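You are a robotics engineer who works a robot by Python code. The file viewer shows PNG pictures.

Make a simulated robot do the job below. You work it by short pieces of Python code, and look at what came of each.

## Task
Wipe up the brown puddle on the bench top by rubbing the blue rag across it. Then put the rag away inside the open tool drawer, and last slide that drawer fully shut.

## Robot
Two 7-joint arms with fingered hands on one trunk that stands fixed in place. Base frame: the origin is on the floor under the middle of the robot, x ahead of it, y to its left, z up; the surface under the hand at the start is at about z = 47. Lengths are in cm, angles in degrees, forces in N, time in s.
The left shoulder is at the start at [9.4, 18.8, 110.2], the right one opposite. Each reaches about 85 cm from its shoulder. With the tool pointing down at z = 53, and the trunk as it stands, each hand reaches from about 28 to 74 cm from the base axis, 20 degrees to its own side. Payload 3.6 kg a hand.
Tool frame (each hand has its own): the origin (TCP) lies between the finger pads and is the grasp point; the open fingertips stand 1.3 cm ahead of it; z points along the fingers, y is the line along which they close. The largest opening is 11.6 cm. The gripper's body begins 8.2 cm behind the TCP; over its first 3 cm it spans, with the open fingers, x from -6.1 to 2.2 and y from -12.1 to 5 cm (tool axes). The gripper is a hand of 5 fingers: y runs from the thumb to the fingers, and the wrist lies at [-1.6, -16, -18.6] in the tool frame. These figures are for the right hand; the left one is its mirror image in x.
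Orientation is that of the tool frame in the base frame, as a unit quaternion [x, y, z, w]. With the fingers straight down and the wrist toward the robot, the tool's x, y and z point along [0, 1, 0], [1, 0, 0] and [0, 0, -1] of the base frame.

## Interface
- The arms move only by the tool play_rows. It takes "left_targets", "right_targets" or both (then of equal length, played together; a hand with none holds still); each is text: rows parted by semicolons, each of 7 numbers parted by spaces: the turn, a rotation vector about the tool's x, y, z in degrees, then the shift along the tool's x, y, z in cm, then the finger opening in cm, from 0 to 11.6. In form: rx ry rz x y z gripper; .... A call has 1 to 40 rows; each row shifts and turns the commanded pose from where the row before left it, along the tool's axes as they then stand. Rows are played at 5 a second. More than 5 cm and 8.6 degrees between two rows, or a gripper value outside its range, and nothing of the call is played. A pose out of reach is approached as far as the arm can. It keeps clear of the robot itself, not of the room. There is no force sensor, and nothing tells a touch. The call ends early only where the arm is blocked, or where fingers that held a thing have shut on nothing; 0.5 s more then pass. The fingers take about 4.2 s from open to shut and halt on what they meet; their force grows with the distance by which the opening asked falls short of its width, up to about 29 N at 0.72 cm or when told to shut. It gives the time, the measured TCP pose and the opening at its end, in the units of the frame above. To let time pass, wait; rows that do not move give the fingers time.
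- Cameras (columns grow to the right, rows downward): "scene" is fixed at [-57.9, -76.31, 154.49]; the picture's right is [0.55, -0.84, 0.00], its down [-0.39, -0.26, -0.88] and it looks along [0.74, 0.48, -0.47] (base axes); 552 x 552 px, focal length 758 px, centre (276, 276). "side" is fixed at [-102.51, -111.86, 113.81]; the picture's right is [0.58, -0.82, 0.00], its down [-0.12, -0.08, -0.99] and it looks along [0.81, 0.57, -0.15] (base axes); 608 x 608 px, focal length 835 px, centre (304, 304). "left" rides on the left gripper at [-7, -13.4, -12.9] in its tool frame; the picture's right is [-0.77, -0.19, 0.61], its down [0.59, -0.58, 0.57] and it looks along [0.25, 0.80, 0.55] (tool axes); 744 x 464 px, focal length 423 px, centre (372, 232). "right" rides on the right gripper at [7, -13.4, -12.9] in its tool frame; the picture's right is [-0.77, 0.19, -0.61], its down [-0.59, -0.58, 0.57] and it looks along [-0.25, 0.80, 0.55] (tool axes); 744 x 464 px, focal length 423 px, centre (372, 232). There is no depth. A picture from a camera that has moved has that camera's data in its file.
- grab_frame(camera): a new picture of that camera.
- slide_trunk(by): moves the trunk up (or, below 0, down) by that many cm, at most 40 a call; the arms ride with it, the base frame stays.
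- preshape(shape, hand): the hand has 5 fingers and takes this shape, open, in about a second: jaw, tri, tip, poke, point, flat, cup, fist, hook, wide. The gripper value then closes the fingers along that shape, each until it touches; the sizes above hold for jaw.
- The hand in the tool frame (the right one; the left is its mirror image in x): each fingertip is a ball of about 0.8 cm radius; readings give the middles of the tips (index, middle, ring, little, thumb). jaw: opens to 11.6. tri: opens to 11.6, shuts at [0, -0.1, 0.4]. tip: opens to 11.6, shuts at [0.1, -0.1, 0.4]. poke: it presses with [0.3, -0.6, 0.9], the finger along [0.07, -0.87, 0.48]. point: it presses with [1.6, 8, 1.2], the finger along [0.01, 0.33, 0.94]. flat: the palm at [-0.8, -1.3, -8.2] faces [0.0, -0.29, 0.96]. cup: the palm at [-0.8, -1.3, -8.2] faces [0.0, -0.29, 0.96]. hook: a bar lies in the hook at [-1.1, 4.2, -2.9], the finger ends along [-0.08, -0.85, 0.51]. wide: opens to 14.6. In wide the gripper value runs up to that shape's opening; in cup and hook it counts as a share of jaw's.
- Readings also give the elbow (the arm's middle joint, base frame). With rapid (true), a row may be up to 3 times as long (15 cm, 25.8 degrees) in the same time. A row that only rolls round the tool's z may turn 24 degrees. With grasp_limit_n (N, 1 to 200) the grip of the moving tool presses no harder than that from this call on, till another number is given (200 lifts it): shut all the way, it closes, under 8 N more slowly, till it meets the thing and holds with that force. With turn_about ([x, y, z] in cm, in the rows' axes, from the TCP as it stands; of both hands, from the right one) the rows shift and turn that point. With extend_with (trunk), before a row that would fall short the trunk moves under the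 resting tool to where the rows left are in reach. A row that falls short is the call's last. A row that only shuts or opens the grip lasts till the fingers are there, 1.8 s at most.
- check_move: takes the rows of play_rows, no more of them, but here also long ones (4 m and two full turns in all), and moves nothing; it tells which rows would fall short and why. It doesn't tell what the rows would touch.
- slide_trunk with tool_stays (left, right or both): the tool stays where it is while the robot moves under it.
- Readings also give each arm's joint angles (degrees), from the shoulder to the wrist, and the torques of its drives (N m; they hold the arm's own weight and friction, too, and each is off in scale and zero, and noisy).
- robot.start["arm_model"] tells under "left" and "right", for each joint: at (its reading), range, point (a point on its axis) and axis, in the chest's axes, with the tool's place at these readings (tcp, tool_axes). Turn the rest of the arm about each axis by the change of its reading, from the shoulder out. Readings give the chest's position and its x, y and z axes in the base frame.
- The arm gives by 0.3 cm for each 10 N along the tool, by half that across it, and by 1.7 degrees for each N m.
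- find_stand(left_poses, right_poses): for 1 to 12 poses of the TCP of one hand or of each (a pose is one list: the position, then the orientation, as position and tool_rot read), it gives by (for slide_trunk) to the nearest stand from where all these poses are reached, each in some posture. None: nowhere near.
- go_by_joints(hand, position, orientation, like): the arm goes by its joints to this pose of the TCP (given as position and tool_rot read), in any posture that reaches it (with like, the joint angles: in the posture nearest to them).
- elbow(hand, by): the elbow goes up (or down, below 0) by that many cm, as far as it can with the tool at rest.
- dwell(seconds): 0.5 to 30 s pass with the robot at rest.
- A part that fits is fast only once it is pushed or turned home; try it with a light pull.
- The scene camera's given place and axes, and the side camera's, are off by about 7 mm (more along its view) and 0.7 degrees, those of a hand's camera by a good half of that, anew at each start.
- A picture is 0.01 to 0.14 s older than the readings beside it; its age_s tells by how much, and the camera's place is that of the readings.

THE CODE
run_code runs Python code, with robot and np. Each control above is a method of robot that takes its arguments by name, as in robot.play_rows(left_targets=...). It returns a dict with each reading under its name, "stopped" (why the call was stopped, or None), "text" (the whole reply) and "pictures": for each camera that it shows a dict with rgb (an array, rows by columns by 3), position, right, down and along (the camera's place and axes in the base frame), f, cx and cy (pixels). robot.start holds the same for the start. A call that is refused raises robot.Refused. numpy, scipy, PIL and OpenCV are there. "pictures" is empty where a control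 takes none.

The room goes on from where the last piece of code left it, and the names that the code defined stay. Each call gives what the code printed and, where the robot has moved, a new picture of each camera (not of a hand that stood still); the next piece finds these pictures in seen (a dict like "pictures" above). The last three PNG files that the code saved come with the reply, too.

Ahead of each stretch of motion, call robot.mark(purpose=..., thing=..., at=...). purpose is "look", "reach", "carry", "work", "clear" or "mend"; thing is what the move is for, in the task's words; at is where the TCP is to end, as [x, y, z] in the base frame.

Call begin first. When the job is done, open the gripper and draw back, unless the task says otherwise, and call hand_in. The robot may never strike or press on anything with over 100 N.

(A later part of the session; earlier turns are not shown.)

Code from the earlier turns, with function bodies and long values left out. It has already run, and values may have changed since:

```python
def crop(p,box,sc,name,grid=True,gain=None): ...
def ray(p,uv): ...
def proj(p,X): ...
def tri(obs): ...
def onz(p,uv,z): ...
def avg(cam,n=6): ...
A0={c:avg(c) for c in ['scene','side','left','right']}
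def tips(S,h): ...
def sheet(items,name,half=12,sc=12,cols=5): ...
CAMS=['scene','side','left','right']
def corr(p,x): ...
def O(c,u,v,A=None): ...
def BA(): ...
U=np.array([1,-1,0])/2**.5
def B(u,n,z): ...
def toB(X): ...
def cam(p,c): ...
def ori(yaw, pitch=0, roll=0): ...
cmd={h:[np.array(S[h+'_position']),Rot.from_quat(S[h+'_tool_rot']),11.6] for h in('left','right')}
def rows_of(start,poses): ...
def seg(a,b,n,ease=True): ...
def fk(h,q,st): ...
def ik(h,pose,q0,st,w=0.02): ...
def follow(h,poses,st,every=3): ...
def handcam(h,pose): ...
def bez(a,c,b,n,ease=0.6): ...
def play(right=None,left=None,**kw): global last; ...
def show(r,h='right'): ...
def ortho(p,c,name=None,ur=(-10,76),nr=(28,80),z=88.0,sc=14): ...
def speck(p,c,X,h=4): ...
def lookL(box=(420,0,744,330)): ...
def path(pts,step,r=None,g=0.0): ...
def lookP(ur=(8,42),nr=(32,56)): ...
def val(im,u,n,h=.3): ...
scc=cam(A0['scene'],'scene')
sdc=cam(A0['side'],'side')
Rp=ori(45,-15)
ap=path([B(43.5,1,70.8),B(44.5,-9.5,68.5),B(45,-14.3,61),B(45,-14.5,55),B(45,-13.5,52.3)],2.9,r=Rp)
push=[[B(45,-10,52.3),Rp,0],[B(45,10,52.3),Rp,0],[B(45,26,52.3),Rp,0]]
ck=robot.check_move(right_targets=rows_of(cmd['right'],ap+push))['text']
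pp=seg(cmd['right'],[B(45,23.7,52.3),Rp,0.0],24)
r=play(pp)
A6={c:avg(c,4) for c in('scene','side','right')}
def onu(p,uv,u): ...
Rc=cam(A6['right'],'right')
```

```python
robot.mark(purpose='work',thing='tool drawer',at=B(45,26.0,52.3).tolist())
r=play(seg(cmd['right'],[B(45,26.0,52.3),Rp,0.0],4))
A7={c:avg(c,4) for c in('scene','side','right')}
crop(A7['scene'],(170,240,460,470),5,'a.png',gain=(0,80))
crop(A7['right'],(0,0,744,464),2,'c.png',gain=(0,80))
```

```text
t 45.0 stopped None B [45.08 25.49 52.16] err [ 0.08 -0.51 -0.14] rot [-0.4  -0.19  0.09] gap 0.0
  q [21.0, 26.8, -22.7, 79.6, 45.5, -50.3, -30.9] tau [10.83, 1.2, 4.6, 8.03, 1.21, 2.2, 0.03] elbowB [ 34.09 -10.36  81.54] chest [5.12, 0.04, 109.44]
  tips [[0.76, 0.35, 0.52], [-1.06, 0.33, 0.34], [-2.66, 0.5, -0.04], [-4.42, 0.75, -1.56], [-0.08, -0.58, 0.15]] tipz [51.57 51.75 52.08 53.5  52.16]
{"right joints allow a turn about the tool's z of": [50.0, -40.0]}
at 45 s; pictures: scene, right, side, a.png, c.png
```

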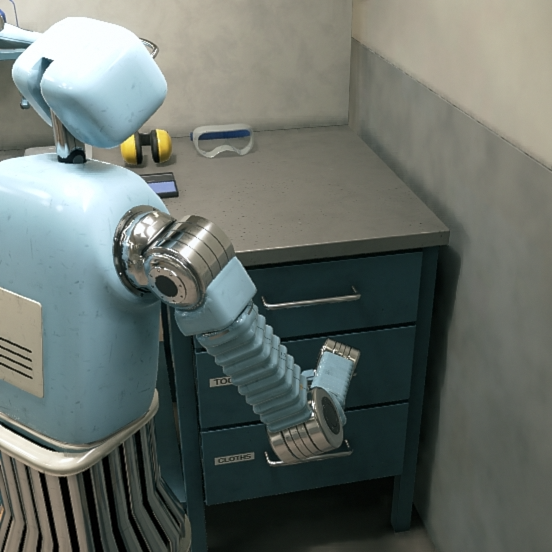

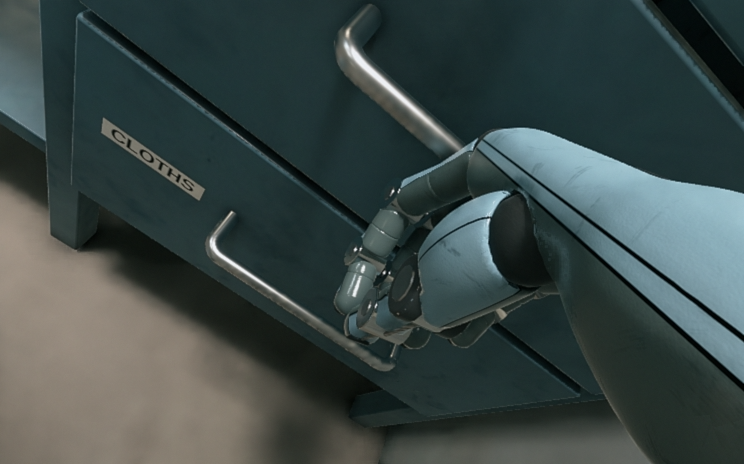

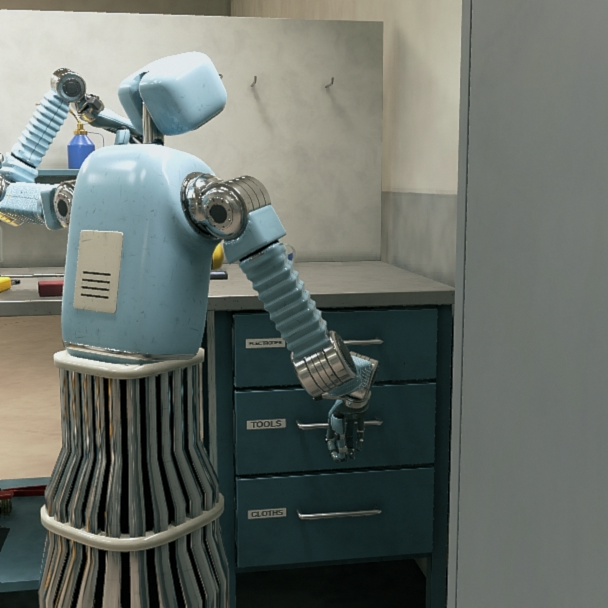

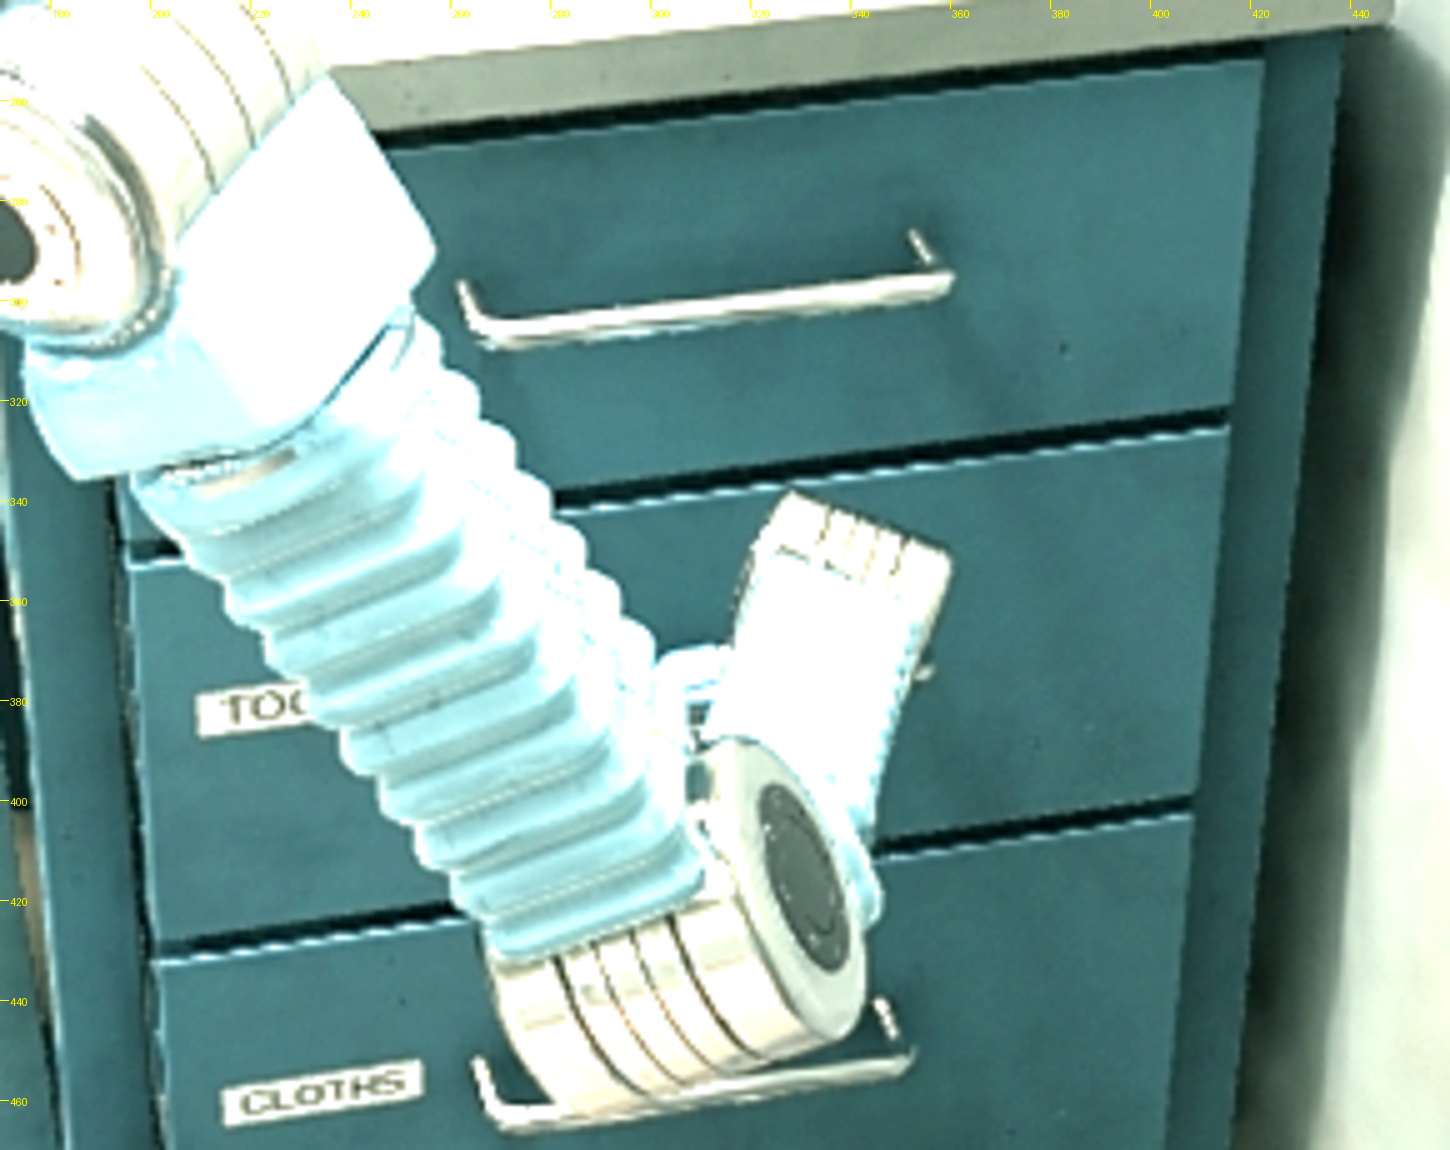

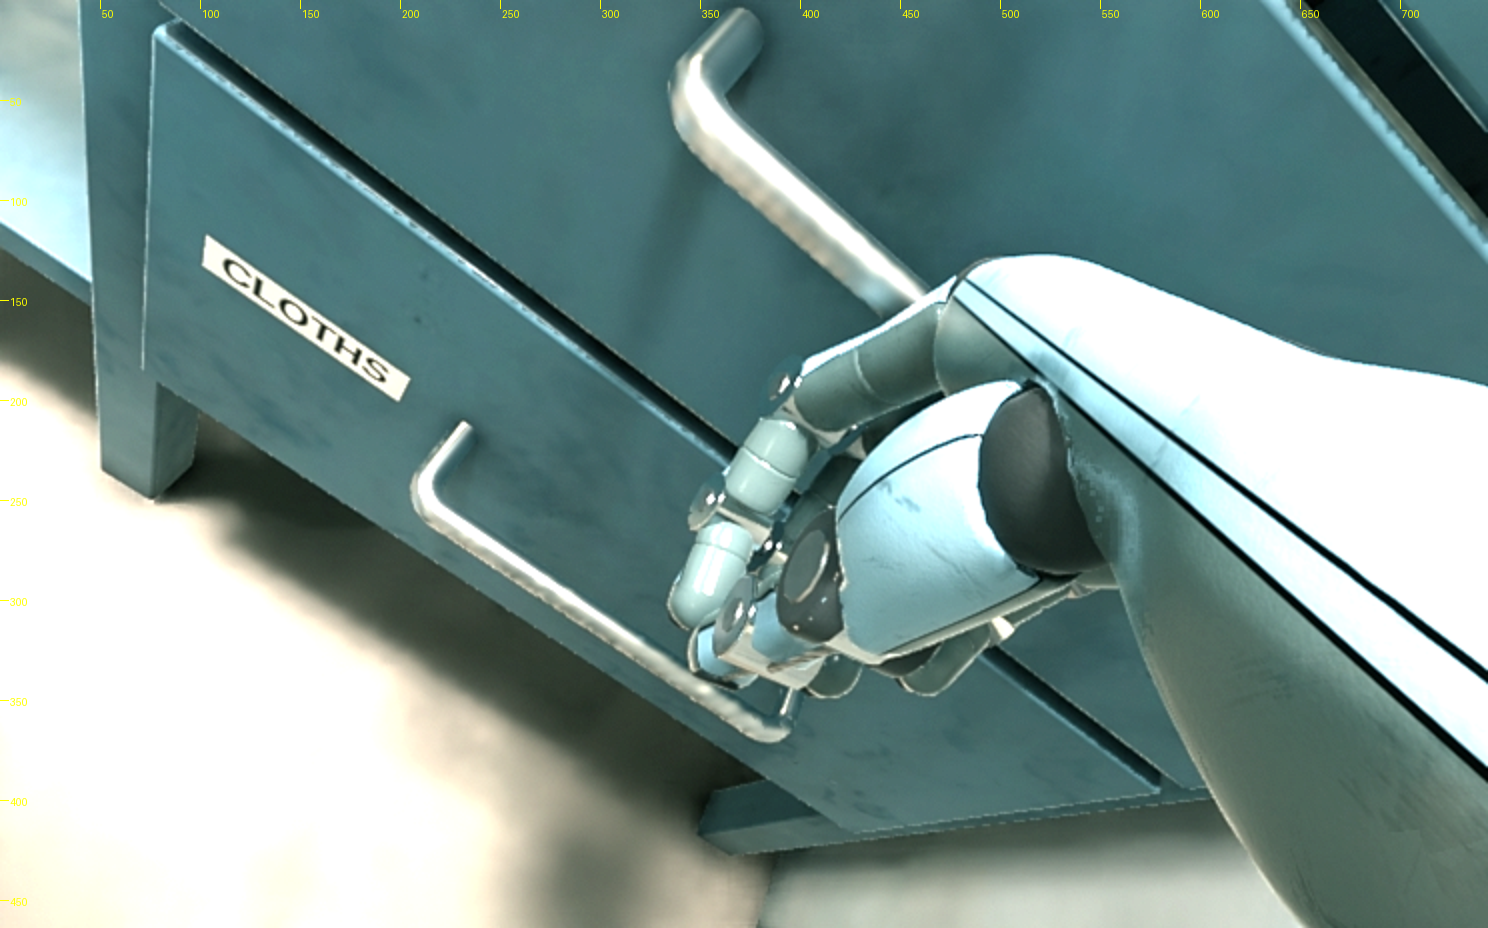

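```python
wp=bez(cmd['right'],B(45,14,52.5),[B(46,6,62),ori(45,-5),0.0],12)
for i,p in enumerate(wp): p[2]=float(np.clip((i-2)/7,0,1)*11.6)
robot.mark(purpose='clear',thing='tool drawer',at=wp[-1][0].tolist())
r=play(wp)
A8={c:avg(c,4) for c in CAMS}
crop(A8['scene'],(170,240,460,470),4,'a.png',gain=(0,80))
ortho(A8['left'],'left','o.png',z=87.8)
```

```text
t 47.8 stopped None B [45.99  5.78 61.9 ] err [-0.01 -0.22 -0.1 ] rot [ 0.19 -0.04  0.07] gap 11.58
  q [-13.3, 50.6, -2.3, 108.5, 78.3, -44.5, -49.3] tau [2.02, 12.11, 5.74, 4.86, 0.94, 0.77, 0.07] elbowB [ 30.54 -30.31  90.13] chest [5.2, 0.09, 109.41]
  tips [[0.8, 6.6, 0.36], [-0.93, 6.58, 0.49], [-2.69, 6.58, -0.01], [-4.44, 6.6, -2.05], [0.07, -6.65, 0.35]] tipz [60.94 60.82 61.32 63.35 62.15]
{"right joints allow a turn about the tool's z of": [60.0, -260.0]}
at 48 s; pictures: scene, right, side, a.png, o.png
```

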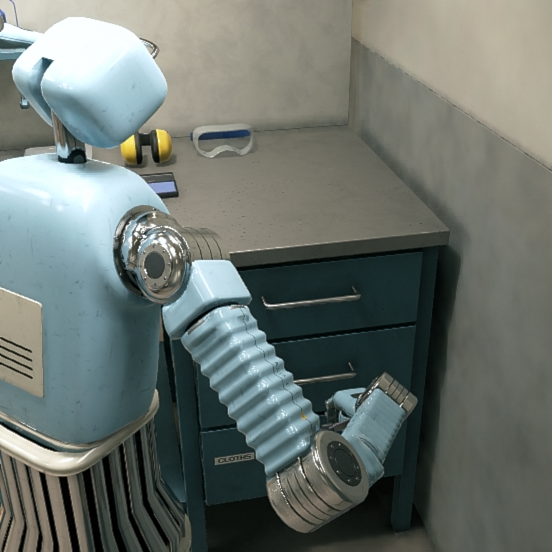

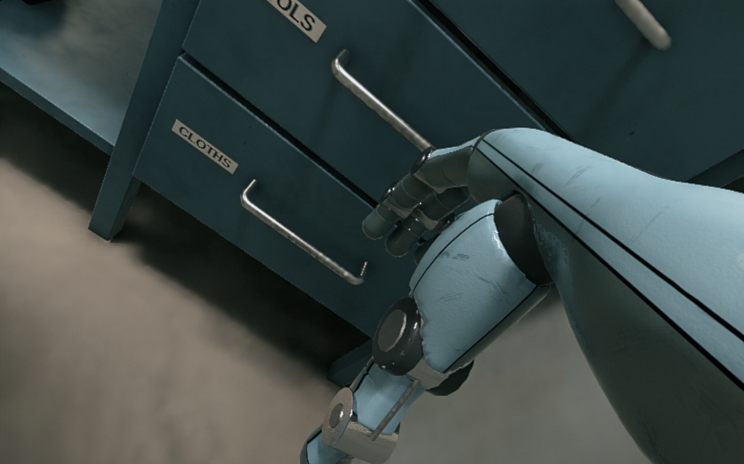

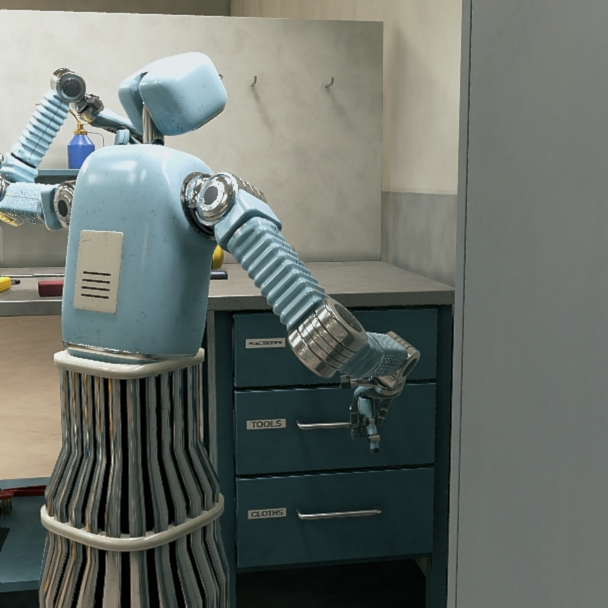

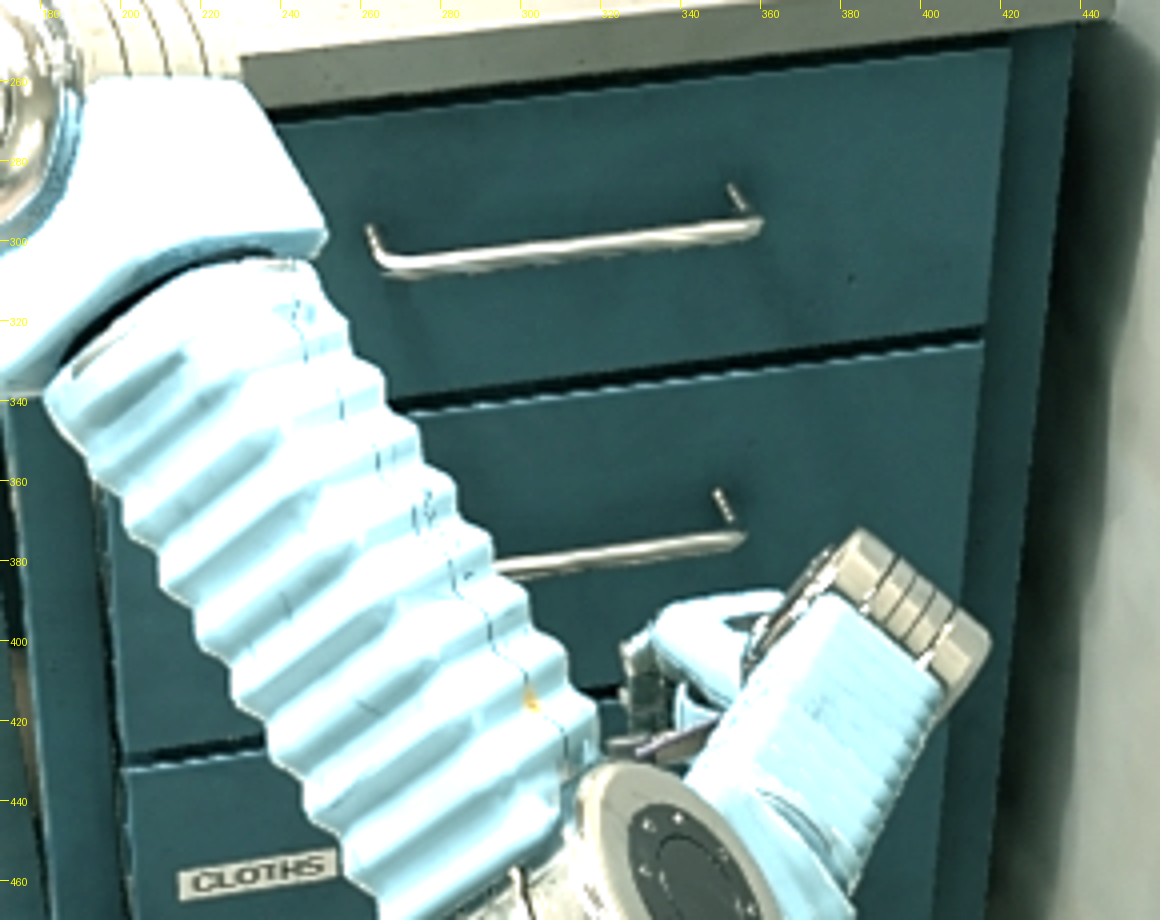

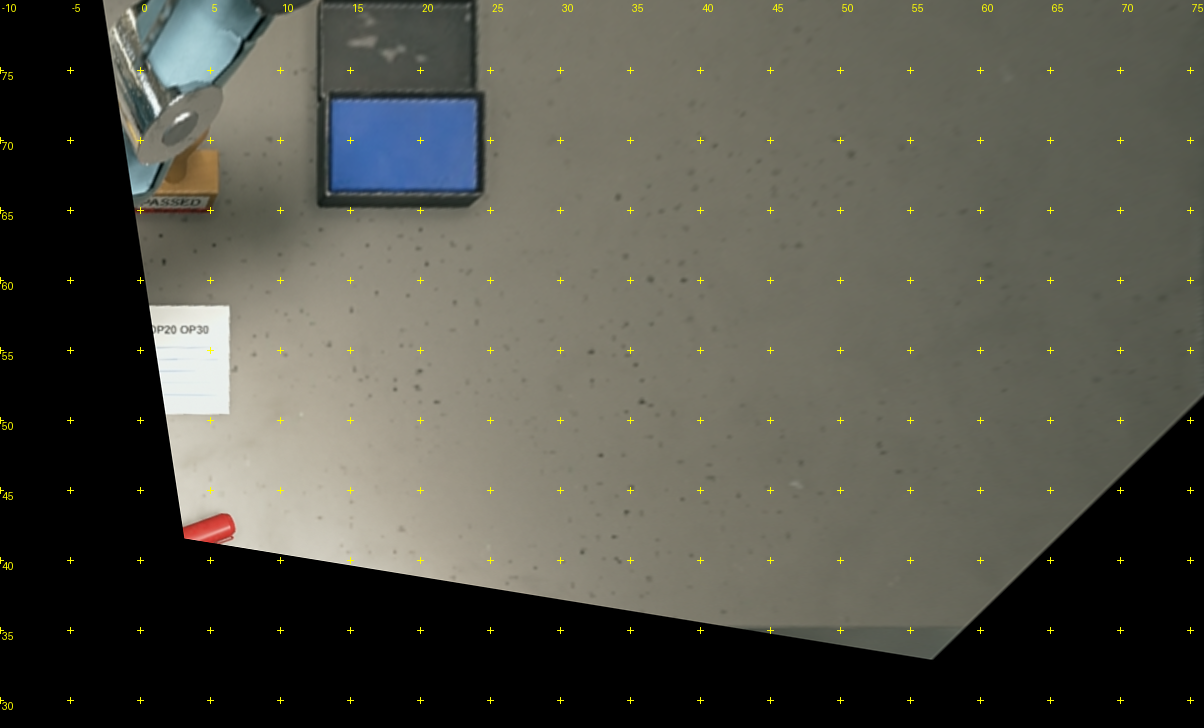

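Request:
hand_in()

```text
Handed in.
```

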